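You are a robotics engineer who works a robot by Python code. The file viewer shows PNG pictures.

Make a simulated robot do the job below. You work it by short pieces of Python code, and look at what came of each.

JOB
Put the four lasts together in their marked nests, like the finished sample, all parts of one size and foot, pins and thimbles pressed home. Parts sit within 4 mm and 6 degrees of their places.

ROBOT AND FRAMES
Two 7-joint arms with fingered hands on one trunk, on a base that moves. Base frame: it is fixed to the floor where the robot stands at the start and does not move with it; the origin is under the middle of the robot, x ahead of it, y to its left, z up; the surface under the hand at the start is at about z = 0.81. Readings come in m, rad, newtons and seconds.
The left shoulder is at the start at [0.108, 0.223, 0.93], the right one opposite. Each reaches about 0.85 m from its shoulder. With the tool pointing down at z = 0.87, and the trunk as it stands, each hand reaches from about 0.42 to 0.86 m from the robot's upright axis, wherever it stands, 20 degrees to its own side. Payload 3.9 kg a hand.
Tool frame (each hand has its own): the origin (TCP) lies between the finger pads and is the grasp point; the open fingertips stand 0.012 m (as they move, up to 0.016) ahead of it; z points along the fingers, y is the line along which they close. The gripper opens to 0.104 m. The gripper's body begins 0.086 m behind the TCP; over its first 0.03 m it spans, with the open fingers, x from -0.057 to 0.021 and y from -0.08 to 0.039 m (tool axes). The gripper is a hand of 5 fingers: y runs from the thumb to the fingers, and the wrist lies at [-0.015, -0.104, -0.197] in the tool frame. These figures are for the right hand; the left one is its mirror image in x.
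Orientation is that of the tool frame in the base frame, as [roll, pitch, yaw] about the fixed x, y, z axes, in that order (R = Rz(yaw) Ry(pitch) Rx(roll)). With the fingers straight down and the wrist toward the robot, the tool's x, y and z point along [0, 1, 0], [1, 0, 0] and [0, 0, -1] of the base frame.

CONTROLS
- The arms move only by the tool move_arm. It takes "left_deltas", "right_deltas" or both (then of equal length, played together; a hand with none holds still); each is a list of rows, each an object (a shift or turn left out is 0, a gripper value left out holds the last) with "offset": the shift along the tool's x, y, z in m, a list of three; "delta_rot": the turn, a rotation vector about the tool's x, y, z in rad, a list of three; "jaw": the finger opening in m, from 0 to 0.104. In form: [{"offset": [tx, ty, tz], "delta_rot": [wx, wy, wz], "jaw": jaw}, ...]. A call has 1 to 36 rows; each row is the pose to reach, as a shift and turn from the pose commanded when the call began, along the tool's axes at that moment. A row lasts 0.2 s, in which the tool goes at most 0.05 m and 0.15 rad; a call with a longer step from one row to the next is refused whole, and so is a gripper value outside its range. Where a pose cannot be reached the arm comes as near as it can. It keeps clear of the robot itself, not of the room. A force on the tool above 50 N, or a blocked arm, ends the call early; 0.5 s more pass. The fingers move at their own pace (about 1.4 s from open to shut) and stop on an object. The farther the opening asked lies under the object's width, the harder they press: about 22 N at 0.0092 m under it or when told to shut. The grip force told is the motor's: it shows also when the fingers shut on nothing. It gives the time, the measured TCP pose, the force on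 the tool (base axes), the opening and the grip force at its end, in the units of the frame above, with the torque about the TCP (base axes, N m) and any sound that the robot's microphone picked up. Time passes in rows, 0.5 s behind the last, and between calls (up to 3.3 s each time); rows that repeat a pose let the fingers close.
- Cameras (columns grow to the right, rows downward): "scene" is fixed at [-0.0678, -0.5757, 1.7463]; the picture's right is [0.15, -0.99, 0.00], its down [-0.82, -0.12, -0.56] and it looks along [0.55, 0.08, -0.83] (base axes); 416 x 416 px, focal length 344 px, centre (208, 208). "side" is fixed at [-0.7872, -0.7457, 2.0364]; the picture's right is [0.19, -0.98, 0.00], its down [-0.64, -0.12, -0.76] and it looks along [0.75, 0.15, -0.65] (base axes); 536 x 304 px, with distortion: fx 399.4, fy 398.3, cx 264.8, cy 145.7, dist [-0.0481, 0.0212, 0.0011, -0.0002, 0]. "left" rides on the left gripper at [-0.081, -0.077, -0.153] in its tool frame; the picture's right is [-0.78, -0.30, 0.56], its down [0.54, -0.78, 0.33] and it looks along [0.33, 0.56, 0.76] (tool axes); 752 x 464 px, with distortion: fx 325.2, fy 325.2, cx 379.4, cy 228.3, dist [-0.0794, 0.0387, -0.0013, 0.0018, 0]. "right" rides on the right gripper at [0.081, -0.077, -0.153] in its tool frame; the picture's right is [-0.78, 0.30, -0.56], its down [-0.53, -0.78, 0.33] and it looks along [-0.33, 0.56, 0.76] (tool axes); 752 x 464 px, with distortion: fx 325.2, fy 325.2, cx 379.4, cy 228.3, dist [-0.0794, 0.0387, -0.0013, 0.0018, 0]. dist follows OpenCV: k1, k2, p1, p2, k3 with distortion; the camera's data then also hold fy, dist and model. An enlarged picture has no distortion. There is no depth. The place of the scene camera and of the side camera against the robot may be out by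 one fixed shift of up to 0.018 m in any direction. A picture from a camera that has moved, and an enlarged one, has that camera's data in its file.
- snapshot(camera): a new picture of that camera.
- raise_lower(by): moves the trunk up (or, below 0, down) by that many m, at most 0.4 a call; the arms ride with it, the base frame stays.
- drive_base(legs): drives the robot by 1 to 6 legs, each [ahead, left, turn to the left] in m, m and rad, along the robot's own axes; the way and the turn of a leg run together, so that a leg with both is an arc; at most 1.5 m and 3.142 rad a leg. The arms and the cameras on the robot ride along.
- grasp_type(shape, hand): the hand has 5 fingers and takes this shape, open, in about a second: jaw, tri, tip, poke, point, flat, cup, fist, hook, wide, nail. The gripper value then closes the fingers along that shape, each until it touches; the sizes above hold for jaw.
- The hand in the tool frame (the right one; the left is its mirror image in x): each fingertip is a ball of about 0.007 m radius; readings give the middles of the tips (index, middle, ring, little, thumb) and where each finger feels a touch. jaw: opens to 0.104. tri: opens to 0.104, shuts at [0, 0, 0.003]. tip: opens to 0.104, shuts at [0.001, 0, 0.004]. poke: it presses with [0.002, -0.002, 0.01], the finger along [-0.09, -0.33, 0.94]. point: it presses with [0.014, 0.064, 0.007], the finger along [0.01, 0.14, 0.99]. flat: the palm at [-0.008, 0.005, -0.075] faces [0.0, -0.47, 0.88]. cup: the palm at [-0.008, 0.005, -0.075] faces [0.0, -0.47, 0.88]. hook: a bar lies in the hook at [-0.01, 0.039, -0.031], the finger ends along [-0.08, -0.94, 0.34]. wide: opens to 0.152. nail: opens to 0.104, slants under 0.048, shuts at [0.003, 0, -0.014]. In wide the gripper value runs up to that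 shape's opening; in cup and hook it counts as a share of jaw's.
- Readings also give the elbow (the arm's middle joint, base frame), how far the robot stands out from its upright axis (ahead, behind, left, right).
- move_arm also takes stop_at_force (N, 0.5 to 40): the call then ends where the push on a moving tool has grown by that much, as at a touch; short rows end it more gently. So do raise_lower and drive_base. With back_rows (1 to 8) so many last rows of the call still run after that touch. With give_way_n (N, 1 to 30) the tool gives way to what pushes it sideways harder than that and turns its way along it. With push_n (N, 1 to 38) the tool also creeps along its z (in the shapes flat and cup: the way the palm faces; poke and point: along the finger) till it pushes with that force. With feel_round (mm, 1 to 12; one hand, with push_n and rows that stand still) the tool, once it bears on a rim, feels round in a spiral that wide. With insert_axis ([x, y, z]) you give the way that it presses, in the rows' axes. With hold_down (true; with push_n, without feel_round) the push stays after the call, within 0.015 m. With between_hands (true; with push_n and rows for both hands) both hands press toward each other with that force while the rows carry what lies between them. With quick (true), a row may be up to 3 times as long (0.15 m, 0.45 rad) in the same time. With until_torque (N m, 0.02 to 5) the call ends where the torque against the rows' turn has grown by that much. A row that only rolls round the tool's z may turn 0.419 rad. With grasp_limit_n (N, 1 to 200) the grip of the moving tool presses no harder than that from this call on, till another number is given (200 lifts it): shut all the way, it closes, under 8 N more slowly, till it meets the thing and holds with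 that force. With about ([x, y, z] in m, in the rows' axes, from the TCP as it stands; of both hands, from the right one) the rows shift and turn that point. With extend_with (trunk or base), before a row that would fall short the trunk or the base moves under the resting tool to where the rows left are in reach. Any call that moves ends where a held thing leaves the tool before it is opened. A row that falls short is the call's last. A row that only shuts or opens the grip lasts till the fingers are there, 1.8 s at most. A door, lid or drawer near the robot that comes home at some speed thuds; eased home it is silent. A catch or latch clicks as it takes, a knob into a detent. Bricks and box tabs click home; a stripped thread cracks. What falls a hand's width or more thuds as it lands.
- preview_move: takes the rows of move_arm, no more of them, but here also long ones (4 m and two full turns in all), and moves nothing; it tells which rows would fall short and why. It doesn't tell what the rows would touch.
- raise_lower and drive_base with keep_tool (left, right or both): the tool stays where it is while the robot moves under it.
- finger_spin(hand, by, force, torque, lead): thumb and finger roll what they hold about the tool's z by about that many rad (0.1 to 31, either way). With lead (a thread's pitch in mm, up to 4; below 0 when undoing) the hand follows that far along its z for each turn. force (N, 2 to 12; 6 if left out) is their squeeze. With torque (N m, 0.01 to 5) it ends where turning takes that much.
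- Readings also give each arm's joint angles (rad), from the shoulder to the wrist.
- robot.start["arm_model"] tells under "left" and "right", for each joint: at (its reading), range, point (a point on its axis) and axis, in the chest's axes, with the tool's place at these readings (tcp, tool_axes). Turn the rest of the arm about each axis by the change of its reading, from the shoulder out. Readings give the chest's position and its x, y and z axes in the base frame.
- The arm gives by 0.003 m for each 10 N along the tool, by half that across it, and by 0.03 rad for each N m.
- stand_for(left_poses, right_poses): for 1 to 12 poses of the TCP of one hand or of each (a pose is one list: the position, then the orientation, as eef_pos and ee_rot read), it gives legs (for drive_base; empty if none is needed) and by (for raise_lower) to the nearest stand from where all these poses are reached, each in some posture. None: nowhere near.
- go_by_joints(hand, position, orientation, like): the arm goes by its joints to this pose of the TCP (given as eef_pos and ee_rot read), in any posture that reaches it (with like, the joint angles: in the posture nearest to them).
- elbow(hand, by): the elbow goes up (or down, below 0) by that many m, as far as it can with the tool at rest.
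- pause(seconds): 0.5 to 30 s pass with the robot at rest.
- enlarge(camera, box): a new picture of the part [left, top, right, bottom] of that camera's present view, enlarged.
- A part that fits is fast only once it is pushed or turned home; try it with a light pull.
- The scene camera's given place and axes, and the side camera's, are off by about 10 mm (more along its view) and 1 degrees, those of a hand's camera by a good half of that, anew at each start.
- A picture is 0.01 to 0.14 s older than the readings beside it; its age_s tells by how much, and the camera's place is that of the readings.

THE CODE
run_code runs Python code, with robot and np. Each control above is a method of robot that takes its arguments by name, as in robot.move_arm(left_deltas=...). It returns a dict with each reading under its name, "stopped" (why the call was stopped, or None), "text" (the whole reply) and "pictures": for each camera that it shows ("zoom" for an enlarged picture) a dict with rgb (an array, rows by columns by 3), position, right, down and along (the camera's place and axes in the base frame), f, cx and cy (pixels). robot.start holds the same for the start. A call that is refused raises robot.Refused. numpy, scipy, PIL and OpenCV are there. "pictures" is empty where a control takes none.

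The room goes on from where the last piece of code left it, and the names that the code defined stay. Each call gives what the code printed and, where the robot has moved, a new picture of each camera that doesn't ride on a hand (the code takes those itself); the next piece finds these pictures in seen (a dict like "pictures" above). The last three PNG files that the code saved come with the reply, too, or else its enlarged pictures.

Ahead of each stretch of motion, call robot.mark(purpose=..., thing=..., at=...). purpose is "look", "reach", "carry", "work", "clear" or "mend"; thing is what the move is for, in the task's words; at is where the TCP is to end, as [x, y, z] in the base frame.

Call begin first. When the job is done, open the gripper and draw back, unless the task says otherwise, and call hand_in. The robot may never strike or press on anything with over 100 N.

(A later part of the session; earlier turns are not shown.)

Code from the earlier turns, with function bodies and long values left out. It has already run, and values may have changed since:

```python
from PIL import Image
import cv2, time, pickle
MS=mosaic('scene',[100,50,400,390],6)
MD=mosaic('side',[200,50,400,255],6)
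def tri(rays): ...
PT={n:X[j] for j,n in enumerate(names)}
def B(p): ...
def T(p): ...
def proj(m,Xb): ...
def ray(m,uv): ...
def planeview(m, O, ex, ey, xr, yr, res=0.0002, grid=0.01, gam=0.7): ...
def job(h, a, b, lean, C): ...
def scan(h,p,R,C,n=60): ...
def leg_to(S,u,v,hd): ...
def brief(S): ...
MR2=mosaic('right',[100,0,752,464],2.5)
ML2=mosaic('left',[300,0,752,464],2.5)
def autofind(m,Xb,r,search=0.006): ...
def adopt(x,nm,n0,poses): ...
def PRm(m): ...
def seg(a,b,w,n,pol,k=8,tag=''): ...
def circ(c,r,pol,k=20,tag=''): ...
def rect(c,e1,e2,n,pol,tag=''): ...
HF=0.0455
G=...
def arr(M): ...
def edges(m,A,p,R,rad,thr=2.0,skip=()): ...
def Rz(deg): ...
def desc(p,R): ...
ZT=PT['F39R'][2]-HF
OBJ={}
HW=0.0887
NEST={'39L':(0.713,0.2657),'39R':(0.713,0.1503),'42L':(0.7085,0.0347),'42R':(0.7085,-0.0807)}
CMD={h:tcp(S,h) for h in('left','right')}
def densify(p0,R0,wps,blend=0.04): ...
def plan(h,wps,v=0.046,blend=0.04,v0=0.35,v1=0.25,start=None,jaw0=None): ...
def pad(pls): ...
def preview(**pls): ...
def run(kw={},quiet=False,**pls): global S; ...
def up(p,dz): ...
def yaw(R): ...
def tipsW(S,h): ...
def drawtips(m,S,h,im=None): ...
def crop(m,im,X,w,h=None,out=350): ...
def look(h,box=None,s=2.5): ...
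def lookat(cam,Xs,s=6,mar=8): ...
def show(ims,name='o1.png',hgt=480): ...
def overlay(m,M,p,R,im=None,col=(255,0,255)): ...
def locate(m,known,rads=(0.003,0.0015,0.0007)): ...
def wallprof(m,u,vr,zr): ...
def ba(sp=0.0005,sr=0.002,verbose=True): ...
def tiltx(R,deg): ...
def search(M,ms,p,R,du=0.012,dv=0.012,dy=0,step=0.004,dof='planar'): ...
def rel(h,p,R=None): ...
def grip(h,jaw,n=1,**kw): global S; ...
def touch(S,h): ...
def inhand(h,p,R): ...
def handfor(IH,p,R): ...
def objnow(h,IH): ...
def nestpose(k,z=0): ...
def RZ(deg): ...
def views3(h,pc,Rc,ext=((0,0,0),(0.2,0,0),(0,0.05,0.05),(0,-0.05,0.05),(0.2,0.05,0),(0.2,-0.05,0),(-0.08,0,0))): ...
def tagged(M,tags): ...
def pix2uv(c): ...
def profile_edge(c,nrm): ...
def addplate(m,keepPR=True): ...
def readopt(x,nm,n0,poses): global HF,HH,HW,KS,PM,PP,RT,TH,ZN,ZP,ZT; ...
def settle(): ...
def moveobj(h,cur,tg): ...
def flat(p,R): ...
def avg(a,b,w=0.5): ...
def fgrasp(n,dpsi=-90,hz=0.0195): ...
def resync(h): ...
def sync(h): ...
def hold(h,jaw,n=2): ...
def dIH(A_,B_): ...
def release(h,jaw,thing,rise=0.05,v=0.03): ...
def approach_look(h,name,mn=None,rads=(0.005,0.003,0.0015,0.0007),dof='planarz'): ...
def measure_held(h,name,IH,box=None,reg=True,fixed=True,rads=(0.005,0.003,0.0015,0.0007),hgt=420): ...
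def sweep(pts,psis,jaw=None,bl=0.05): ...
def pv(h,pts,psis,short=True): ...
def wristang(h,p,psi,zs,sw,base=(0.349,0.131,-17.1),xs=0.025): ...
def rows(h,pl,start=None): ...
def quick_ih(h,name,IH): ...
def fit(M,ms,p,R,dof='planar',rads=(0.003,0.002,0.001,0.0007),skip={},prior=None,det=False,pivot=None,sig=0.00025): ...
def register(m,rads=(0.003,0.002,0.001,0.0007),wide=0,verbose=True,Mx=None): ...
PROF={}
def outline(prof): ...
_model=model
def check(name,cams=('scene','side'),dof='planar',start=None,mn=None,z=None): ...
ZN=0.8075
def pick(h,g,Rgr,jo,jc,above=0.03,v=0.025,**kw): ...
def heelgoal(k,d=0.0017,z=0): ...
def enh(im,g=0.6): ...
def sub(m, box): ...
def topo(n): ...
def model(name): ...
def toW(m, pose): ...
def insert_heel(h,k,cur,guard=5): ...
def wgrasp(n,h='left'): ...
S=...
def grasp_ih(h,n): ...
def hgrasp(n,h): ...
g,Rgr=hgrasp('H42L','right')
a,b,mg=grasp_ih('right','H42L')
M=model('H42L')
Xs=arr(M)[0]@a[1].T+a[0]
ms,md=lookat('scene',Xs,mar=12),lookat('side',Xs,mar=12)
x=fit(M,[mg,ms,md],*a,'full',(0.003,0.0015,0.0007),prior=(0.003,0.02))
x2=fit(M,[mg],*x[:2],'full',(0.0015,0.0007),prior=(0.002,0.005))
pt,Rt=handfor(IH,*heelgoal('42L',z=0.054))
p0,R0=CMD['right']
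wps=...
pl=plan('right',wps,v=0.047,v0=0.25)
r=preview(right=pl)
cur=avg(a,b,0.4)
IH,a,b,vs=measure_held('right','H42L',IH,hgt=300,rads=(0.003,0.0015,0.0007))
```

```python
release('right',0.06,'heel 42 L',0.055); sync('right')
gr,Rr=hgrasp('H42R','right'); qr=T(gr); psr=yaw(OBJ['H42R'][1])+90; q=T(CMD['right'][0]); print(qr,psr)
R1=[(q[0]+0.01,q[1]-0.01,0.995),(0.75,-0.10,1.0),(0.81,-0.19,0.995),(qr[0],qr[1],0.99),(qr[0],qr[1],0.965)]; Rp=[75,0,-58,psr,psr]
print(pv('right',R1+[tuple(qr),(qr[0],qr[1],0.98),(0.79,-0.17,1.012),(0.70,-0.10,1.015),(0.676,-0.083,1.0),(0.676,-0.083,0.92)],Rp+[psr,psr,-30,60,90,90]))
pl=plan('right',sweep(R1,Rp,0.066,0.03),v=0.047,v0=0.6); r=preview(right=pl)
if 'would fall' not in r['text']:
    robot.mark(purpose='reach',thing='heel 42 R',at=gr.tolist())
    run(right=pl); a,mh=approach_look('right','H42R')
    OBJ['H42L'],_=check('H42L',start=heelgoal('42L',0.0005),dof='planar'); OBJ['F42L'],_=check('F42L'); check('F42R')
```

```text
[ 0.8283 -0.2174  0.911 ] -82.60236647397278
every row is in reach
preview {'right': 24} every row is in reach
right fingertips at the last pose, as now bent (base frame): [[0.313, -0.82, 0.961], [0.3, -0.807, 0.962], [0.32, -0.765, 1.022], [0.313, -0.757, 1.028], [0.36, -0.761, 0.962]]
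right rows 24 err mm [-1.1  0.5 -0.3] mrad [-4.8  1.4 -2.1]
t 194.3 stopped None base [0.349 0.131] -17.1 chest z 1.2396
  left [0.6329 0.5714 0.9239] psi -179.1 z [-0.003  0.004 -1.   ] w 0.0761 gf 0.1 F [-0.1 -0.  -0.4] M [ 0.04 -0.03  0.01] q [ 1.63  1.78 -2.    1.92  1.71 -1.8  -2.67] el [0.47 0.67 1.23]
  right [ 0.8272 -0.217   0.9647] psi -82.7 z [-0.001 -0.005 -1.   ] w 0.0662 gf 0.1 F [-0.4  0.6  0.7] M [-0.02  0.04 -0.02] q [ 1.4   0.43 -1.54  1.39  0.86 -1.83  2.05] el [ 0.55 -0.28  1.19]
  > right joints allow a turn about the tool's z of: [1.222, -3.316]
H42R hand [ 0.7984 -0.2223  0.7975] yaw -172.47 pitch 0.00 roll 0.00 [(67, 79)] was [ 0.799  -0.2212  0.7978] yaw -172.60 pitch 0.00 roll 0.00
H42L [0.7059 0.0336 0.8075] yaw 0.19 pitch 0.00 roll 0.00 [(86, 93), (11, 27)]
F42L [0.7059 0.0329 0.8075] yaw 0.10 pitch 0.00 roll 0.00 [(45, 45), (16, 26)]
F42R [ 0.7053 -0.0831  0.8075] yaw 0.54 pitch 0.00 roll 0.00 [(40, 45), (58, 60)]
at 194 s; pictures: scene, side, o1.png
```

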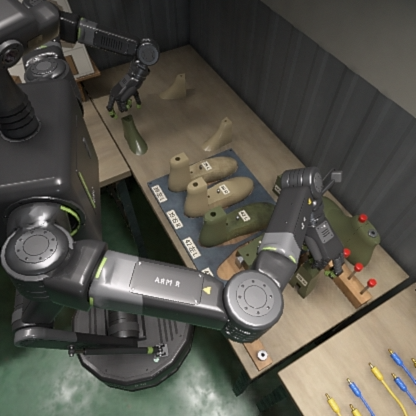

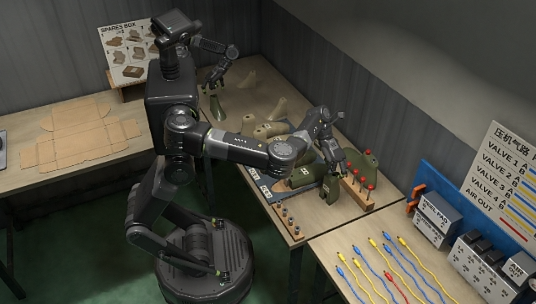

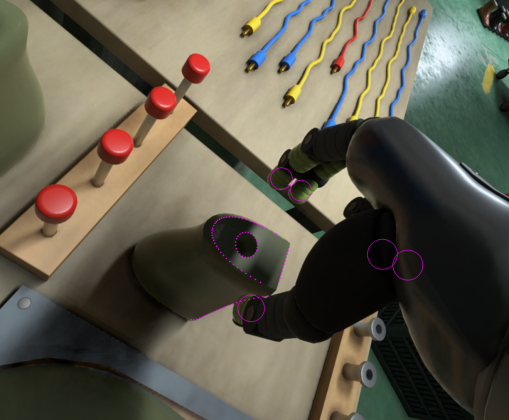

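```python
mhPins=mh; SPins=S
OBJ['H42R']=(np.r_[a[0][:2],ZT],a[1]); g,Rgr=hgrasp('H42R','right'); g=g+0.0012*Rgr[:,1]; sync('right')
pick('right',g,Rgr,0.066,0.015)
a,b,mg=grasp_ih('right','H42R'); IH=inhand('right',*a)
if not S['stopped'] and 0.028<S['right_grip_width']<0.04 and np.linalg.norm(a[0]-OBJ['H42R'][0])<0.007:
    pt,Rt=handfor(IH,*heelgoal('42R',z=0.054)); p0,R0=CMD['right']; print(T(pt))
    wps=[(up(p0,0.07),R0,None,0.03)]+sweep([(0.80,-0.19,1.012),(0.745,-0.14,1.018),(0.695,-0.097,1.015)],[-45,20,72])+[(up(pt,0.03),Rt,None,0.02),(pt,Rt,None)]
    pl=plan('right',wps,v=0.047,v0=0.25); r=preview(right=pl)
    if 'would fall' not in r['text']:
        robot.mark(purpose='carry',thing='heel 42 R',at=up(pt,-0.054).tolist())
        run(right=pl); touch(S,'right')
        IH,a,b,vs=measure_held('right','H42R',IH,hgt=480,rads=(0.003,0.0015,0.0007)); print('goal',desc(*heelgoal('42R')))
```

```text
t 197.7 stopped None base [0.349 0.131] -17.1 chest z 1.2403
  left [0.6312 0.572  0.9245] psi -179.1 z [-0.003  0.004 -1.   ] w 0.0761 gf 0.0 F [0.6 0.3 0.2] M [-0.01  0.02  0.03] q [ 1.63  1.78 -2.    1.92  1.71 -1.8  -2.67] el [0.47 0.67 1.23]
  right [ 0.829  -0.2177  0.9115] psi -82.2 z [-0.     0.004 -1.   ] w 0.0328 gf 22.0 F [ 1.1 -0.2  2. ] M [-0.02  0.    0.  ] q [ 1.32  0.41 -1.58  1.33  0.81 -1.72  2.08] el [ 0.55 -0.28  1.16]
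  > left_mean force: [-0.03, -0.04, 0.02]
  > right_mean force: [0.28, -0.57, 0.5]
  > right_touch: [[0.0079, 0.0204, 0.0046], [-0.0093, 0.021, 0.0056], -, -, [-0.0006, -0.0215, 0.0038]]
  > right joints allow a turn about the tool's z of: [1.047, -3.142]
right w 0.0328 gf 22.0 tips [[0.0092, 0.0242, 0.0042], [-0.0079, 0.025, 0.0029], [-0.0245, -0.0061, -0.065], [-0.037, -0.0063, -0.07], [0.0003, -0.0272, 0.0032]]
hand [ 0.7983 -0.2205  0.7976] yaw -173.74 pitch 0.00 roll 0.00 [(39, 41)]
H42R [ 0.7985 -0.2201  0.7979] yaw -173.27 pitch 0.00 roll 0.00 [(79, 86), (97, 117)]
[ 0.6727 -0.0829  0.9754]
preview {'right': 26} every row is in reach
right fingertips at the last pose, as now bent (base frame): [[0.357, -0.561, 0.973], [0.369, -0.574, 0.973], [0.357, -0.606, 1.042], [0.364, -0.616, 1.047], [0.324, -0.601, 0.974]]
right rows 26 err mm [-1.5  0.   2.6] mrad [ 5.2 -0.8 -0.4]
t 203.3 stopped None base [0.349 0.131] -17.1 chest z 1.2395
  left [0.631  0.5721 0.9246] psi -179.1 z [-0.003  0.004 -1.   ] w 0.0761 gf 0.0 F [ 0.8  0.2 -0.3] M [-0.01 -0.    0.05] q [ 1.63  1.78 -2.    1.92  1.71 -1.8  -2.68] el [0.47 0.67 1.23]
  right [ 0.6712 -0.0829  0.978 ] psi 92.0 z [ 0.001  0.002 -1.   ] w 0.0315 gf 21.8 F [ 0.9 -0.1 -3.6] M [-0.06 -0.01 -0.01] q [ 1.36  0.83 -1.49  1.85  1.95 -1.15 -1.02] el [ 0.45 -0.37  1.19]
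  > right_touch: [[0.0087, 0.0192, 0.0054], [-0.0086, 0.0212, 0.0049], -, -, [-0.0013, -0.0219, 0.004]]
  > right joints allow a turn about the tool's z of: [3.316, -2.443]
right w 0.0315 gf 21.8 tips [[0.0102, 0.0245, 0.0039], [-0.0087, 0.0255, 0.0037], [-0.0252, -0.0041, -0.0665], [-0.0369, -0.0048, -0.0716], [-0.0008, -0.0272, 0.0026]]
 slip d mm [3.  1.8 3.9] rot deg [-1.25  1.62  2.36] [(50, 53)]
 reg [(143, 153)] tcp true-read mm [ 0.6  0.6 -0.9] mrad [ 1.9 -1.   0.7]
 hand  [ 0.6995 -0.0836  0.8616] yaw 2.89 pitch 1.52 roll -0.81
 joint [ 0.7005 -0.0834  0.862 ] yaw 2.43 pitch 1.13 roll -0.64 [(40, 51), (44, 60), (24, 41)]
goal [ 0.7036 -0.0832  0.8075] yaw 0.52 pitch 0.00 roll 0.00
at 203 s; pictures: scene, side, o1.png
```

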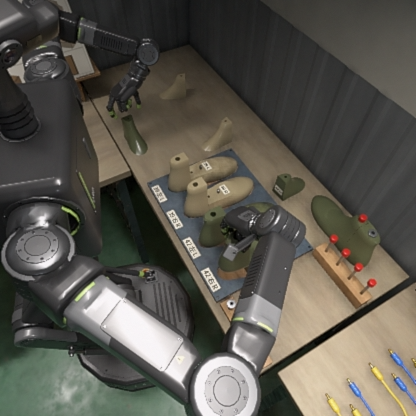

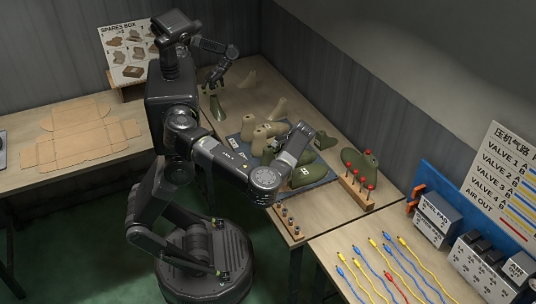

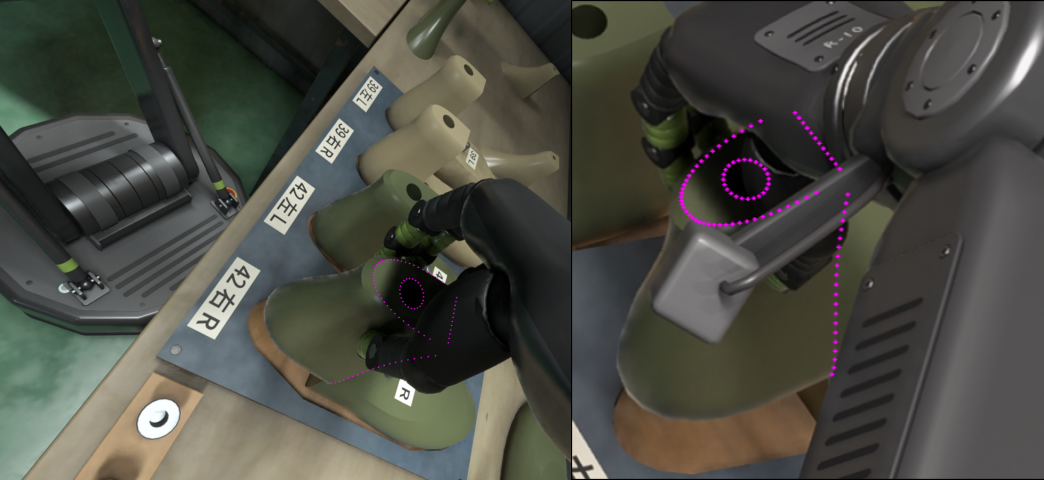

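```python
mh,ms,md=vs; bx=[215,200,435,420]
A_,B_=enh(sub(mg,bx),0.5),enh(sub(mh,bx),0.5)
ea=cv2.Canny(cv2.GaussianBlur(A_,(0,0),1.8),10,24); C_=B_.copy(); C_[ea>0]=(255,0,255)
M=model('H42R'); D_=dict(mh); D_['rgb']=overlay(mh,M,*b,im=(255*(mh['rgb']/255.)**0.55).astype(np.uint8))
Image.fromarray(np.hstack([A_,C_,sub(D_,bx)])).save('o1.png')
```

```text
at 203 s; pictures: o1.png
```

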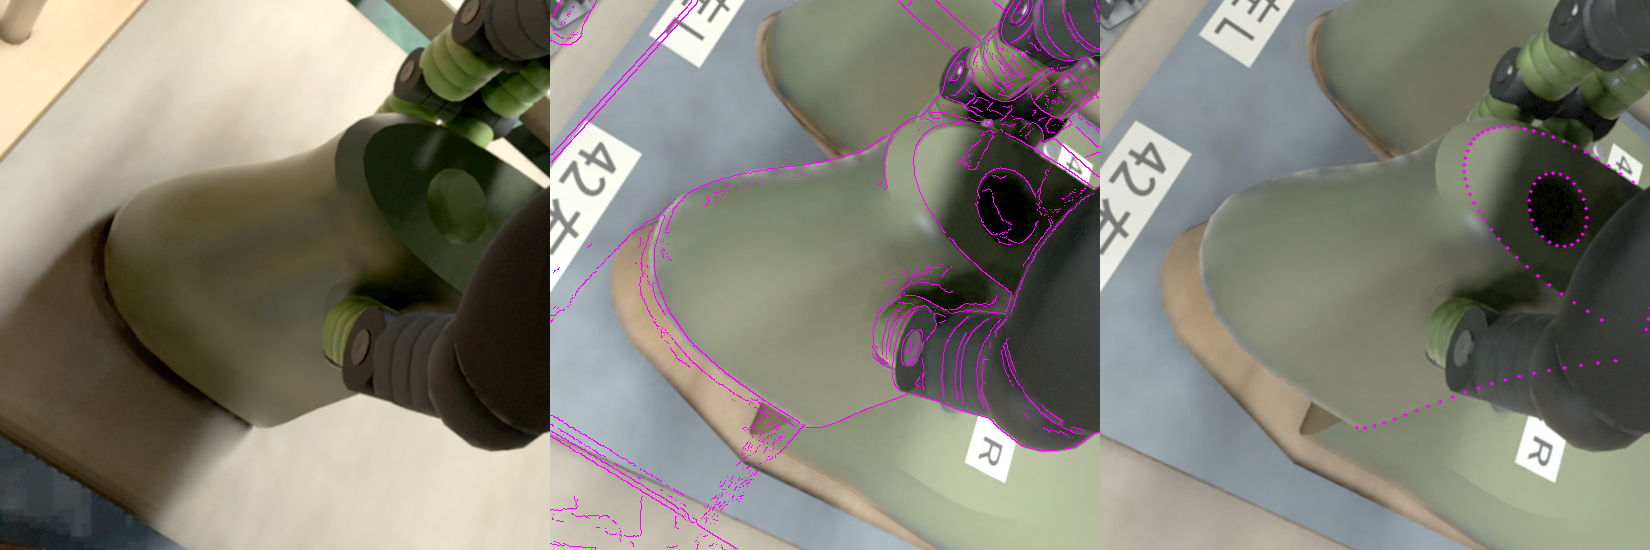

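```python
pr=(pt,Rt); IHg=(Rt.T@(heelgoal('42R',z=0.054)[0]-pt),Rt.T@heelgoal('42R')[1]); pW,RW=mh['tcpW']; c0=(pW+RW@IHg[0],RW@IHg[1]); print(desc(*c0))
cur=avg(c0,b,0.5); IH=toW(mh,cur); print(desc(*cur))
robot.mark(purpose='work',thing='heel 42 R onto its dovetail',at=moveobj('right',cur,heelgoal('42R'))[0].tolist())
insert_heel('right','42R',cur,guard=6)
IH,a,b,vs=measure_held('right','H42R',IH,hgt=300,rads=(0.003,0.0015,0.0007))
```

```text
[ 0.7028 -0.0817  0.8632] yaw 0.54 pitch -0.11 roll 0.41
[ 0.7017 -0.0826  0.8626] yaw 1.48 pitch 0.51 roll -0.12
right rows 15 err mm [-1.1  0.8  4.6] mrad [ 4.2 -0.   2.4]
t 207.0 stopped stopped in row 15 (right hand): the force on the tool changed by as much as was asked; the commanded pose now lies on the row's line, as far along as the tool got base [0.349 0.131] -17.1 chest z 1.2433
  left [0.6311 0.5722 0.9245] psi -179.1 z [-0.003  0.004 -1.   ] w 0.0761 gf 0.0 F [-0.7 -0.3 -0.4] M [ 0.05 -0.04  0.01] q [ 1.63  1.78 -2.01  1.92  1.71 -1.79 -2.68] el [0.47 0.66 1.23]
  right [ 0.6739 -0.0824  0.9216] psi 91.2 z [ 0.009  0.003 -1.   ] w 0.0315 gf 21.7 F [ 0.9 -0.5 -2.9] M [-0.04 -0.04  0.  ] q [ 1.25  0.81 -1.53  1.8   1.87 -1.06 -1.09] el [ 0.45 -0.37  1.17]
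  > right_touch: [[0.0078, 0.0188, 0.0043], [-0.0091, 0.0204, 0.0051], -, -, [-0.0013, -0.0219, 0.0046]]
  > right joints allow a turn about the tool's z of: [3.316, -2.443]
  > stopped in row 15 (right hand): the force on the tool changed by as much as was asked; the commanded pose now lies on the row's line, as far along as the tool got
right w 0.0315 gf 21.7 tips [[0.0078, 0.0241, 0.0045], [-0.0078, 0.0258, 0.0042], [-0.0252, -0.0041, -0.0665], [-0.0369, -0.0048, -0.0716], [-0.0008, -0.0272, 0.0026]]
 slip d mm [ 1.3 -0.7  1.8] rot deg [-1.05  0.77  0.92] [(46, 51)]
 reg [(151, 172)] tcp true-read mm [0.1 0.6 0.1] mrad [ 1.8 -1.7 -0.5]
 hand  [ 0.7034 -0.0848  0.8068] yaw 1.52 pitch 0.79 roll -1.11
 joint [ 0.704  -0.0845  0.8056] yaw 1.50 pitch 0.74 roll -1.34 [(43, 51), (48, 58), (17, 42)]
at 207 s; pictures: scene, side, o1.png
```

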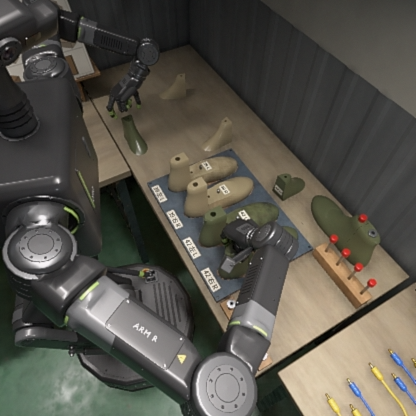

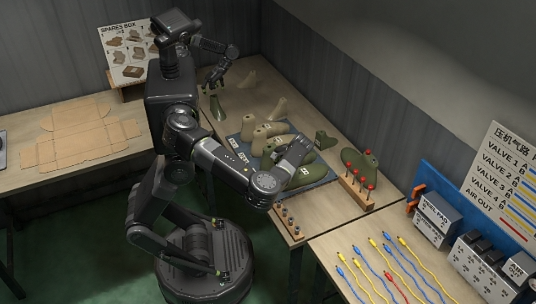

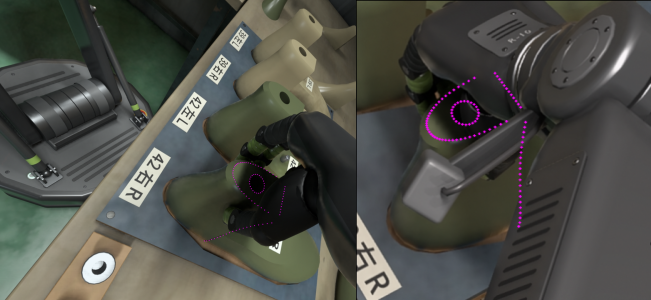

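```python
p0,R0=CMD['right']; run(quiet=True,right=[(p0+B([0.001,0,-0.0005]),R0,None)])
release('right',0.06,'heel 42 R',0.055); sync('right')
mhPins.pop('PR',None)
def redblob(m,X):
    uv=proj(m,X); im=m['rgb'].astype(float); mk=((im[...,0]>1.55*im[...,1]+12)&(im[...,0]>1.55*im[...,2]+12)&(im[...,1]<0.5*im[...,0])).astype(np.uint8)
    n,lab,st,cen=cv2.connectedComponentsWithStats(mk); I=[i for i in range(1,n) if st[i,4]>150]
    if not I: return None
    i=min(I,key=lambda i:np.linalg.norm(cen[i]-uv)); P,R=PRm(m)
    if np.linalg.norm(cen[i]-uv)>0.015*m['f']/np.linalg.norm(X-P): return None
    c=max(cv2.findContours((lab==i).astype(np.uint8),cv2.RETR_EXTERNAL,cv2.CHAIN_APPROX_NONE)[0],key=len); h=cv2.convexHull(c); mo=cv2.moments(h)
    return np.array([mo['m10'],mo['m01']])/mo['m00']+0.5,mo['m00']
PIN={}
for i,v in enumerate([-0.177,-0.225,-0.273,-0.321]):
    X=B([0.934,v,0.908]); rs_=[]
    for mm in (MS,MD,MR2,ML2,mhPins):
        f=redblob(mm,X)
        if f: rs_.append(ray(mm,f[0]))
    X=tri(rs_); PIN[i]=X; print(i,T(X),len(rs_),[round(1000*np.linalg.norm(np.cross(X-P,d)),1) for P,d in rs_])
X=tri([ray(mm,redblob(mm,B([1.024,-0.174,0.94]))[0]) for mm in (MS,MD,MR2,ML2)]); print('sample head',T(X),T(PT['TS']))
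def sideview(m,X,xr,zr,res):
    P,_=PRm(m); d=X-P; d[2]=0; d/=np.linalg.norm(d); return planeview(m,np.r_[X[:2],ZT],np.array([d[1],-d[0],0]),[0,0,1],xr,zr,res,0.01,0.8)
ims=[sideview(mhPins,PIN[1],(-0.025,0.025),(0.02,0.14),0.0002),sideview(MD,PIN[2],(-0.025,0.025),(0.02,0.14),0.0002),sideview(MD,PT['T2'],(-0.025,0.025),(-0.02,0.10),0.0002),sideview(MD,X,(-0.025,0.025),(0.07,0.19),0.0002),sideview(MD,PT['TS'],(-0.025,0.025),(0.07,0.19),0.0002)]
show(ims,hgt=600)
for n in('T1','T2','T3','T4'): print(T(PT[n]))
print(T(PT['pb1']),T(PT['pb2']))
```

```text
0 [ 0.9304 -0.1786  0.9125] 5 [np.float64(0.3), np.float64(0.3), np.float64(0.4), np.float64(0.6), np.float64(0.9)]
1 [ 0.9303 -0.2264  0.9123] 5 [np.float64(0.1), np.float64(0.3), np.float64(0.2), np.float64(0.4), np.float64(0.4)]
2 [ 0.9305 -0.2742  0.9121] 5 [np.float64(0.1), np.float64(0.2), np.float64(0.1), np.float64(0.3), np.float64(0.3)]
3 [ 0.9306 -0.3222  0.9118] 5 [np.float64(0.0), np.float64(0.1), np.float64(0.1), np.float64(0.4), np.float64(0.3)]
sample head [ 1.0252 -0.1752  0.9397] [ 1.0196 -0.2218  0.9369]
[ 0.6109 -0.1784  0.846 ]
[ 0.611  -0.2263  0.8459]
[ 0.6111 -0.2742  0.8457]
[ 0.6113 -0.3224  0.846 ]
[ 0.9521 -0.154   0.8387] [ 0.9133 -0.1544  0.8384]
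at 210 s; pictures: scene, side, o1.png
```

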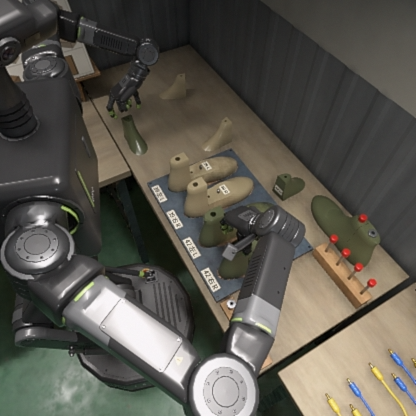

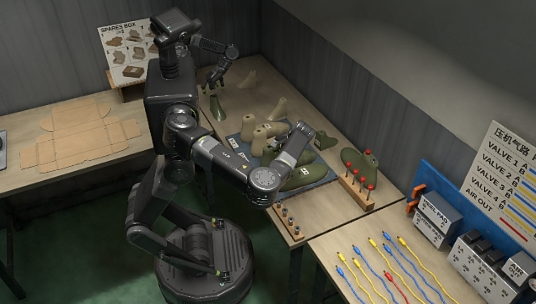

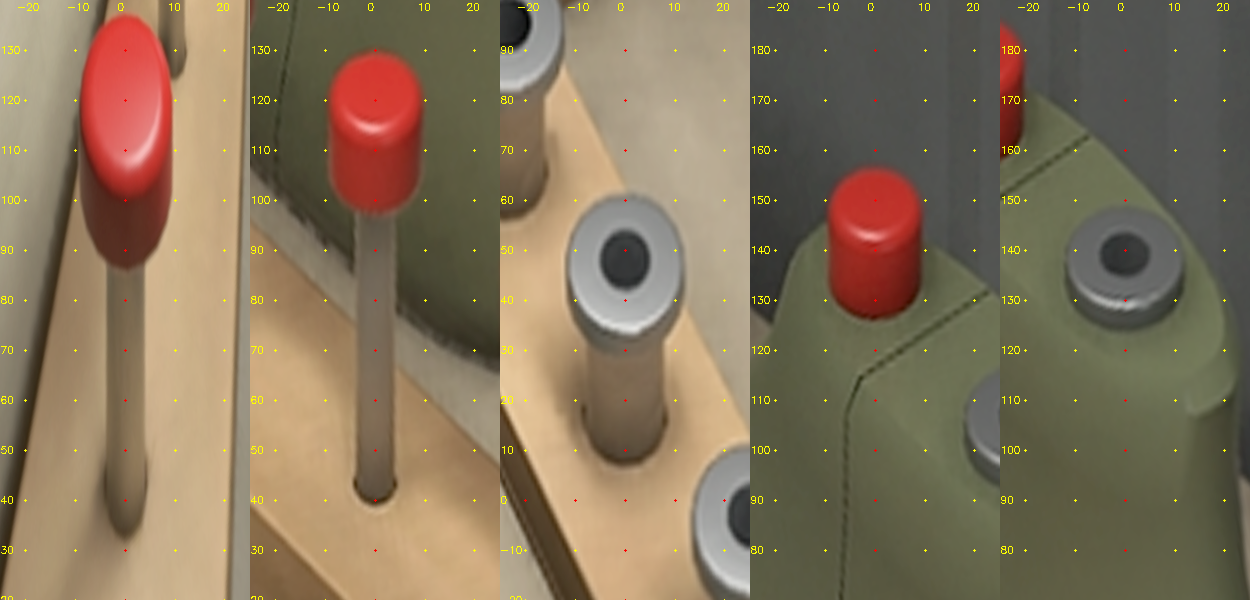

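```python
def topoW(n):
    g_=G[int(n[1:3])]; L=0.0305 if '39' in n else 0.0328; W=g_['tw']; th=np.linspace(-1,1,25)*np.radians(78); e_=2/2.2
    pts=np.c_[L*np.abs(np.cos(th))**e_,W*np.sign(th)*np.abs(np.sin(th))**e_,np.full(25,HW)]; return pts
sync('left'); a,mh=approach_look('left','W42L'); mW0=mh
q=T(CMD['right'][0]); R1=[(q[0]+0.02,q[1]-0.02,1.0),(0.85,-0.25,1.0),(0.9305,-0.322,0.99),(0.9305,-0.322,0.965)]; Rp=[80,20,-8,-8]
plR=plan('right',sweep(R1,Rp,0.045,0.04),v=0.046); preview(right=plR)
# back-face outline of the blocks, from the 42 R block
p,R=OBJ['W42R']; o1=planeview(MS,p,-R[:,1],[0,0,1],(-0.04,0.04),(-0.005,0.095),0.0002)
show([drawtips(mh,S,'left',overlay(mh,model('W42L'),*a)),o1],hgt=500)
```

```text
W42L hand [0.6285 0.586  0.7989] yaw -89.14 pitch 0.00 roll 0.00 [(64, 64)] was [0.6289 0.5877 0.7973] yaw -88.92 pitch 0.00 roll 0.00
preview {'right': 16} every row is in reach
right fingertips at the last pose, as now bent (base frame): [[0.338, -0.962, 0.959], [0.323, -0.972, 0.96], [0.287, -0.941, 1.019], [0.276, -0.946, 1.026], [0.293, -0.901, 0.961]]
at 210 s; pictures: scene, side, o1.png
```

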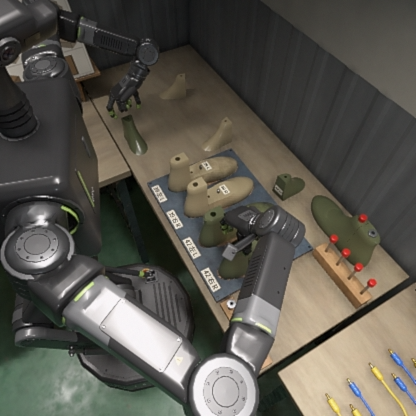

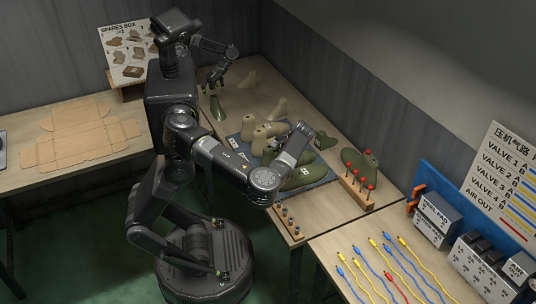

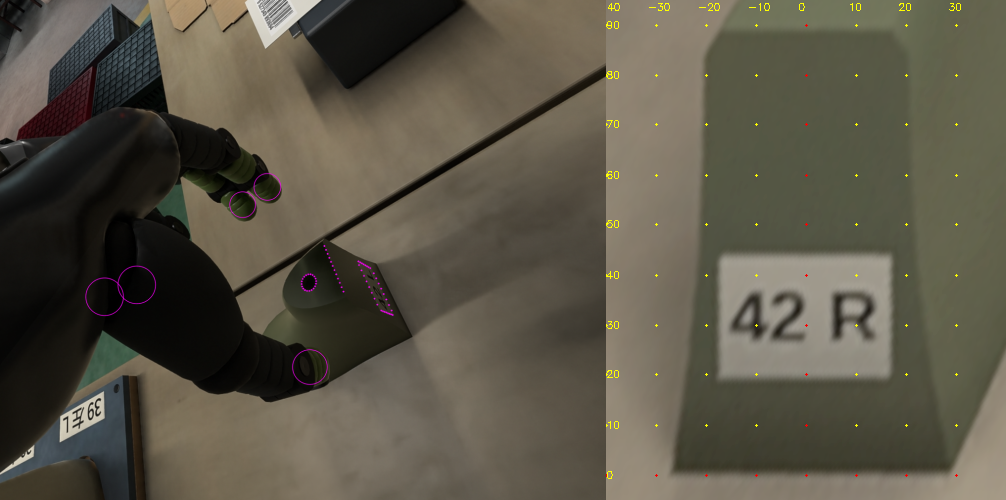

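```python
def wextra(name):
    prof=PROF['H'+name[1:]]; M=[]
    for sd,(zz,ww) in zip((1,-1),prof):
        for z_ in np.arange(0.004,0.081,0.005):
            zh=z_+0.0456; y=np.interp(zh,zz,ww); dy=(np.interp(zh+0.002,zz,ww)-np.interp(zh-0.002,zz,ww))/0.004; t=np.array([0,sd*dy,1]); t/=np.linalg.norm(t)
            M.append((np.array([0,sd*y,z_]),t,np.array([0,-sd,0.]),np.array([-1.,0,0]),0,'o%+d'%sd))
    return M+seg([0,-0.025,0.0005],[0,0.025,0.0005],[0,0,1],[-1,0,0],0,12,'bot')
def model(name):
    M=_model(name)
    return M+outline(PROF[name])+topo(name) if name[0]=='H' else M+wextra(name) if name[0]=='W' else M
x=fit(model('W42L'),[mW0],*a,'planarz',(0.0015,0.0007),det=True); print(desc(*x[:2]),x[2])
x=fit(model('W42R'),[MS,MD,ML2],*OBJ['W42R'],'planarz',(0.0015,0.0007),det=True); print(desc(*x[:2]),x[2]); OBJ['W42R']=x[:2]
lab=planeview(mW0,a[0],-a[1][:,1],[0,0,1],(-0.03,0.03),(0.0,0.06),0.0003,0,0.5)
OBJ['W42L']=(np.r_[a[0][:2],ZT],a[1]); g,Rgr=wgrasp('W42L'); g=g+0.0012*Rgr[:,1]; print(T(g))
plL=plan('left',[(up(g,0.045),Rgr,0.072),(g,Rgr,0.072)],v=0.02,blend=0.015); plL+=[(g,Rgr,0.072)]+[(g,Rgr,0.02)]*4
robot.mark(purpose='reach',thing='instep block 42 L',at=g.tolist())
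run(left=plL,right=plR); touch(S,'left')
a,b,mg=grasp_ih('left','W42L'); Image.fromarray(lab).save('o2.png')
```

```text
left {'bot': 0.11, 'hole': 0.07, 'laba': 0.05, 'labb': -0.16, 'labc': 0.02, 'labd': -0.05, 'o+1': -0.08, 'o-1': -0.04, 'top': 0.02}
[0.6287 0.5862 0.7994] yaw -88.98 pitch 0.00 roll 0.00 [(94, 94)]
     scene {'bot': 0.46, 'hole': -0.06, 'laba': 0.11, 'labb': 0.15, 'labc': 0.06, 'labd': 0.23, 'o+1': -0.03, 'o-1': -0.01, 'top': -0.11}
     side {'bot': 0.68, 'hole': -0.13, 'laba': 0.04, 'labb': 0.03, 'labc': -0.22, 'labd': 0.3, 'o+1': -0.02, 'o-1': -0.12, 'top': -0.09}
     left {'bot': 0.15, 'hole': -0.18, 'laba': 0.03, 'labb': 0.16, 'labc': 0.23, 'labd': -0.02, 'o+1': -0.11, 'o-1': 0.0, 'top': -0.18}
[0.9486 0.0756 0.7976] yaw 4.87 pitch 0.00 roll 0.00 [(108, 108), (107, 107), (103, 104)]
[0.6275 0.569  0.8489]
left rows 16 err mm [ 2.3 -1.3 -1.3] mrad [-2.  -1.6  0.8]
right rows 16 err mm [ 0.8 -0.8 -2.3] mrad [ 1.8  5.4 -2.1]
t 213.6 stopped None base [0.349 0.131] -17.1 chest z 1.2404
  left [0.6298 0.5677 0.8476] psi -179.1 z [ 0.002 -0.002 -1.   ] w 0.0323 gf 22.3 F [ 0.2 -0.2  0.4] M [-0.02  0.07  0.01] q [ 1.51  1.65 -2.16  1.82  1.71 -1.51 -2.71] el [0.51 0.66 1.23]
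  right [ 0.9313 -0.3228  0.9627] psi -8.1 z [-0.005  0.002 -1.   ] w 0.0459 gf 0.1 F [ 0.1 -1.1  0.4] M [0.01 0.03 0.  ] q [ 1.45  0.55 -1.6   0.88  1.4  -0.8   0.25] el [ 0.53 -0.31  1.2 ]
  > left_touch: [[-0.0086, 0.0198, 0.0044], [0.0074, 0.0189, 0.0077], -, -, [-0.0001, -0.0231, 0.0025]]
  > left joints allow a turn about the tool's z of: [0.698, -3.491]
  > right joints allow a turn about the tool's z of: [1.222, -0.524]
left w 0.0323 gf 22.3 tips [[-0.0091, 0.0238, 0.0042], [0.0096, 0.0228, 0.0045], [0.0256, -0.0045, -0.0653], [0.0375, -0.0055, -0.0703], [-0.0004, -0.0271, 0.0026]]
hand [0.6305 0.5861 0.7972] yaw -89.18 pitch 0.00 roll 0.00 [(75, 82)]
W42L [0.6249 0.5867 0.7979] yaw -83.70 pitch 0.00 roll 0.00 [(6, 8), (14, 23)]
at 214 s; pictures: scene, side, o1.png, o2.png
```

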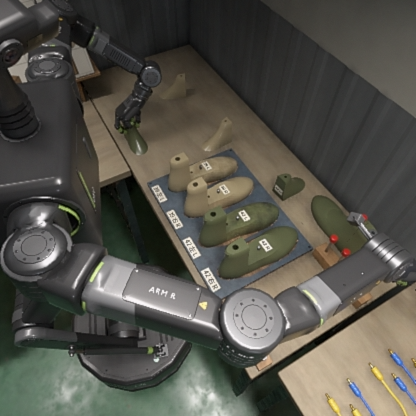

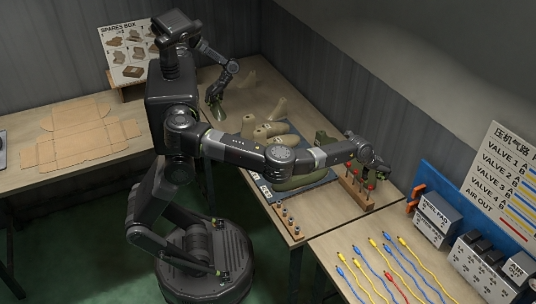

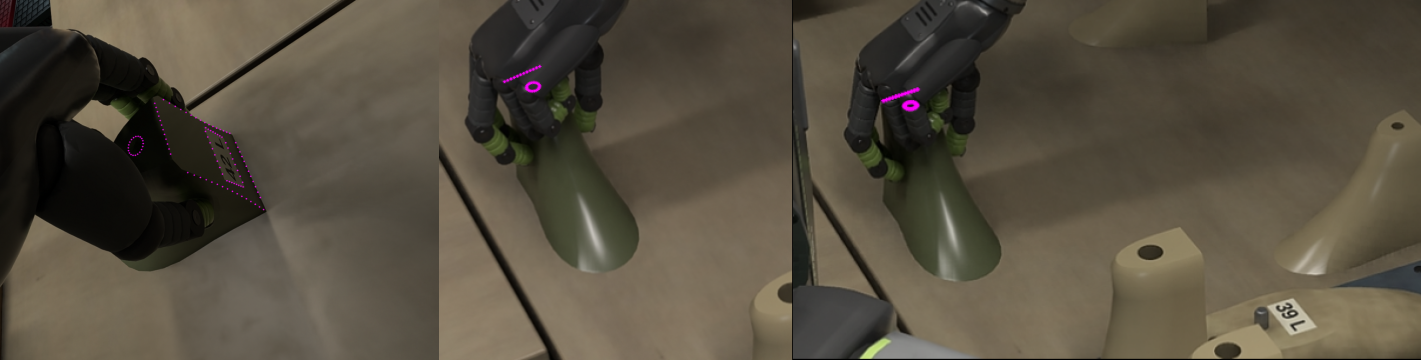

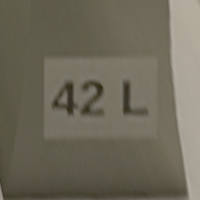

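```python
for n in('F42R','H42R'): OBJ[n],_=check(n,start=OBJ[n] if n[0]=='F' else heelgoal('42R',0.0005))
def wgoal(k,d=0,z=0):
    p,R=OBJ['F'+k]; return p+R@[d,0,HF+z],R
IH=inhand('left',*a); sync('left')
pt,Rt=handfor(IH,*wgoal('42L',0.008,0.026)); p0,R0=CMD['left']; print(T(pt))
wps=[(up(p0,0.07),R0,None,0.035)]+sweep([(0.73,0.47,0.965),(0.785,0.30,0.97),(0.775,0.12,0.965)],[-145,-115,-97])+[(up(pt,0.028)+B([0.01,0,0]),Rt,None,0.02),(pt,Rt,None)]
pl=plan('left',wps,v=0.046,v0=0.25); r=preview(left=pl)
if 'would fall' not in r['text']:
    robot.mark(purpose='carry',thing='instep block 42 L',at=handfor(IH,*wgoal('42L'))[0].tolist())
    run(left=pl); touch(S,'left')
    IH,a,b,vs=measure_held('left','W42L',IH,hgt=520,rads=(0.003,0.0015,0.0007)); print('goal',desc(*wgoal('42L')))
```

```text
F42R [ 0.7053 -0.0829  0.8075] yaw 0.38 pitch 0.00 roll 0.00 [(36, 38), (10, 13)]
H42R [ 0.7053 -0.0826  0.8075] yaw 0.34 pitch 0.00 roll 0.00 [(94, 96), (14, 32)]
[0.7323 0.032  0.9292]
preview {'left': 19} every row is in reach
left fingertips at the last pose, as now bent (base frame): [[0.447, -0.567, 0.925], [0.459, -0.58, 0.925], [0.49, -0.576, 0.994], [0.498, -0.585, 0.999], [0.493, -0.543, 0.926]]
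left rows 19 err mm [-1.1  1.1 -1.6] mrad [-1.   4.  -0.3]
t 218.5 stopped None base [0.349 0.131] -17.1 chest z 1.2448
  left [0.7312 0.0331 0.9276] psi -89.8 z [-0.002  0.001 -1.   ] w 0.0315 gf 22.4 F [ 0.   0.4 -2.3] M [ 0.    0.05 -0.01] q [ 1.72  0.53 -2.15  1.92  1.38 -0.41  0.21] el [0.75 0.4  1.28]
  right [ 0.9311 -0.3242  0.963 ] psi -8.0 z [-0.004  0.002 -1.   ] w 0.0459 gf 0.1 F [ 0.9  0.7 -0.1] M [0.02 0.02 0.  ] q [ 1.44  0.55 -1.61  0.88  1.4  -0.79  0.25] el [ 0.53 -0.32  1.21]
  > left_touch: [[-0.0086, 0.0201, 0.0047], [0.0088, 0.0188, 0.0055], -, -, [-0.0003, -0.0229, 0.0037]]
  > left joints allow a turn about the tool's z of: [0.0, 0.0]
left w 0.0315 gf 22.4 tips [[-0.0091, 0.0238, 0.0042], [0.0087, 0.0222, 0.0037], [0.0253, -0.0046, -0.0654], [0.0375, -0.0055, -0.0703], [-0.0004, -0.0271, 0.0026]]
 slip d mm [-1.5  1.7  5.5] rot deg [-0.15  4.68 -0.39] [(39, 42)]
 reg [(89, 93)] tcp true-read mm [-0.5  0.4 -0.7] mrad [-3.1  2.5 -0.7]
 hand  [0.7097 0.033  0.8777] yaw -0.37 pitch 5.05 roll -0.40
 joint [0.7078 0.035  0.8788] yaw 0.09 pitch 5.96 roll 0.60 [(43, 44), (43, 54), (26, 41)]
goal [0.7059 0.0329 0.8528] yaw 0.10 pitch 0.00 roll 0.00
at 219 s; pictures: scene, side, o1.png
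```

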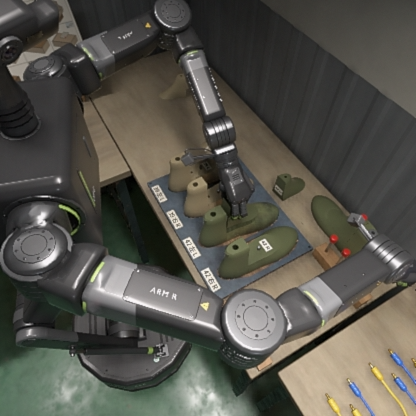

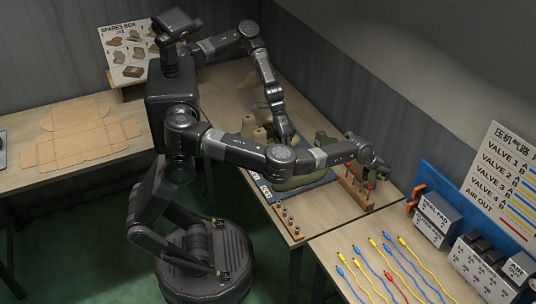

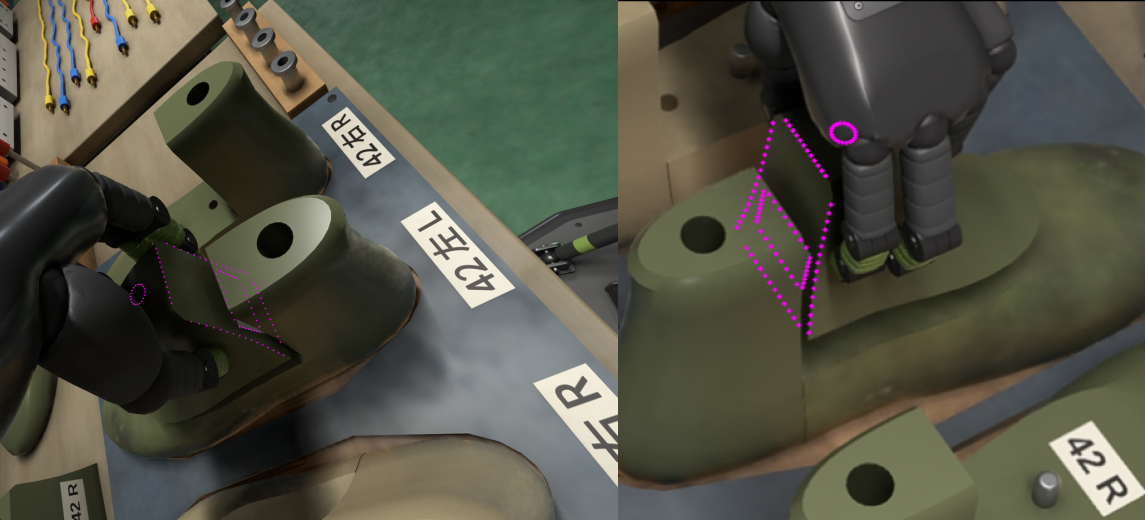

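```python
def wvis(name,zmin=0.0):
    """edges of a block that the heel does not hide: hand view (left side) and scene view (right side)"""
    M=model(name); top=[s for s in M if s[5] in('hole','top')]
    return M,top
def wfit(name,vs,p,R,h='left',zc=None):
    mh,ms,md=vs; M=model(name); k=name[1:] if name[1:] in NEST else None
    zrel=p[2]-ZN-HF; zc=HW-zrel+0.004   # wedge-frame height of the heel's top
    M2=[]
    for s in M:
        if s[5] in('hole','top'): M2.append(s)
        elif s[5]=='o+1': M2.append(s[:5]+('L' if s[0][2]<zc else 'both',))
        elif s[5]=='o-1': M2.append(s[:5]+('R' if s[0][2]<zc else 'both',))
    sk={0:('R',),1:('L','hole'),2:('L','hole')} if h=='left' else {0:('L',),1:('L','hole'),2:('L','hole')}
    x=fit(M2,[mh],p,R,'full',(0.002,0.0012,0.0007),prior=(0.002,0.04),skip=sk); print(' hand ',desc(*x[:2]),x[2])
    y=fit(M2,[mh,ms],*x[:2],'full',(0.003,0.002,0.0012,0.0007),prior=(0.002,0.04),skip=sk); print(' joint',desc(*y[:2]),y[2])
    br=lambda m:(255*(m['rgb']/255.)**0.55).astype(np.uint8); c=y[0]+y[1]@[0.01,0,0.045]
    show([crop(mh,overlay(mh,M2,*y[:2],im=br(mh)),c,460,out=560),crop(ms,overlay(ms,M2,*y[:2],im=br(ms)),c,190,out=560)],hgt=560)
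    return x[:2],y[:2]
a,b=wfit('W42L',vs,*a)
```

```text
hand  [0.709  0.0333 0.8777] yaw -0.37 pitch 5.54 roll -0.15 [(29, 29)]
 joint [0.7076 0.0351 0.8788] yaw 0.16 pitch 6.08 roll 0.66 [(29, 29), (30, 30)]
at 219 s; pictures: o1.png
```

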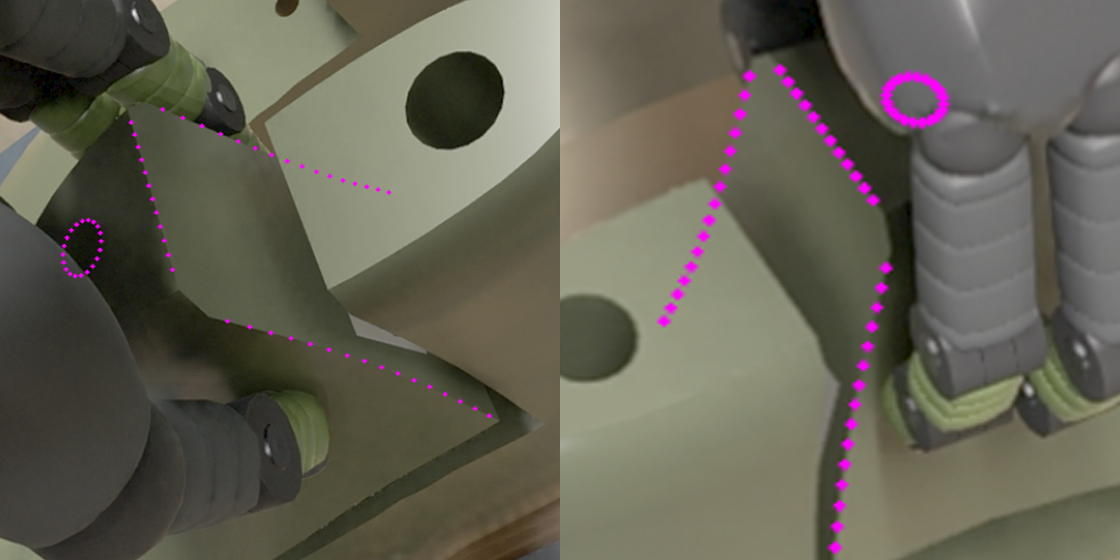

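```python
cur=avg(a,b,0.25); IH=toW(vs[0],cur)
def insert_wedge(h,k,cur,guard=5,d=0.0008):
    z0=cur[0][2]-ZN-HF; W=[moveobj(h,cur,wgoal(k,dd,z)) for dd,z in [(d+0.0005,min(z0,0.024)),(d,0.016),(d*0.5,0.006),(d*0.3,-0.004)]]
    pl=plan(h,[(*W[0],None)],v=0.009); pl+=[pl[-1]]+plan(h,[(*w,None) for w in W[1:]],v=0.004,blend=0.002,start=W[0],v0=1,v1=1)
    run(dict(stop_at_force=guard),**{h:pl}); touch(S,h)
def wmeasure(name,IH,h='left'):
    settle(); mh=register(look(h,[200,0,752,464],2.5),wide=0.004); pW,RW=mh['tcpW']; p,R=pW+RW@IH[0],RW@IH[1]; print(' pred ',desc(p,R))
    Xs=arr(model(name))[0]@R.T+p; vs=(mh,lookat('scene',Xs,mar=16),None); a,b=wfit(name,vs,p,R,h); return a,b,vs
robot.mark(purpose='work',thing='instep block 42 L onto its dowel',at=moveobj('left',cur,wgoal('42L'))[0].tolist())
insert_wedge('left','42L',cur)
a,b,vs=wmeasure('W42L',IH); print('goal',desc(*wgoal('42L')))
```

```text
left rows 14 err mm [-0.5  1.5  3.6] mrad [ 1.   8.8 -3.3]
t 222.1 stopped stopped in row 14 (left hand): the force on the tool changed by as much as was asked; the commanded pose now lies on the row's line, as far along as the tool got base [0.349 0.131] -17.1 chest z 1.2445
  left [0.7246 0.0322 0.9053] psi -89.9 z [ 0.097 -0.005 -0.995] w 0.0314 gf 22.0 F [ 1.7 -0.8  0.1] M [-0.01  0.02 -0.02] q [ 1.61  0.54 -2.1   1.97  0.96 -0.5   0.47] el [0.75 0.4  1.24]
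  right [ 0.9312 -0.3243  0.9627] psi -8.0 z [-0.004  0.002 -1.   ] w 0.0459 gf 0.0 F [-0.2 -0.4  0.7] M [0.01 0.01 0.02] q [ 1.45  0.55 -1.61  0.88  1.4  -0.79  0.25] el [ 0.52 -0.32  1.21]
  > left_touch: [[-0.0093, 0.019, 0.0039], [0.0077, 0.018, 0.0055], -, -, [-0.0002, -0.0234, 0.003]]
  > left joints allow a turn about the tool's z of: [0.175, -2.618]
  > stopped in row 14 (left hand): the force on the tool changed by as much as was asked; the commanded pose now lies on the row's line, as far along as the tool got
left w 0.0314 gf 22.0 tips [[-0.0091, 0.0238, 0.0042], [0.0087, 0.0222, 0.0037], [0.0253, -0.0046, -0.0654], [0.0375, -0.0055, -0.0703], [0.001, -0.0283, 0.0029]]
 reg [(86, 91)] tcp true-read mm [-1.4  0.2 -1.9] mrad [-2.   3.7 -1. ]
 pred  [0.7053 0.0335 0.853 ] yaw -0.07 pitch 0.35 roll 0.17
 hand  [0.7056 0.0341 0.8532] yaw -0.81 pitch -0.15 roll -0.23 [(36, 38)]
 joint [0.7059 0.0336 0.8541] yaw -0.83 pitch -0.87 roll -1.05 [(35, 35), (11, 19)]
goal [0.7059 0.0329 0.8528] yaw 0.10 pitch 0.00 roll 0.00
at 222 s; pictures: scene, side, o1.png
```

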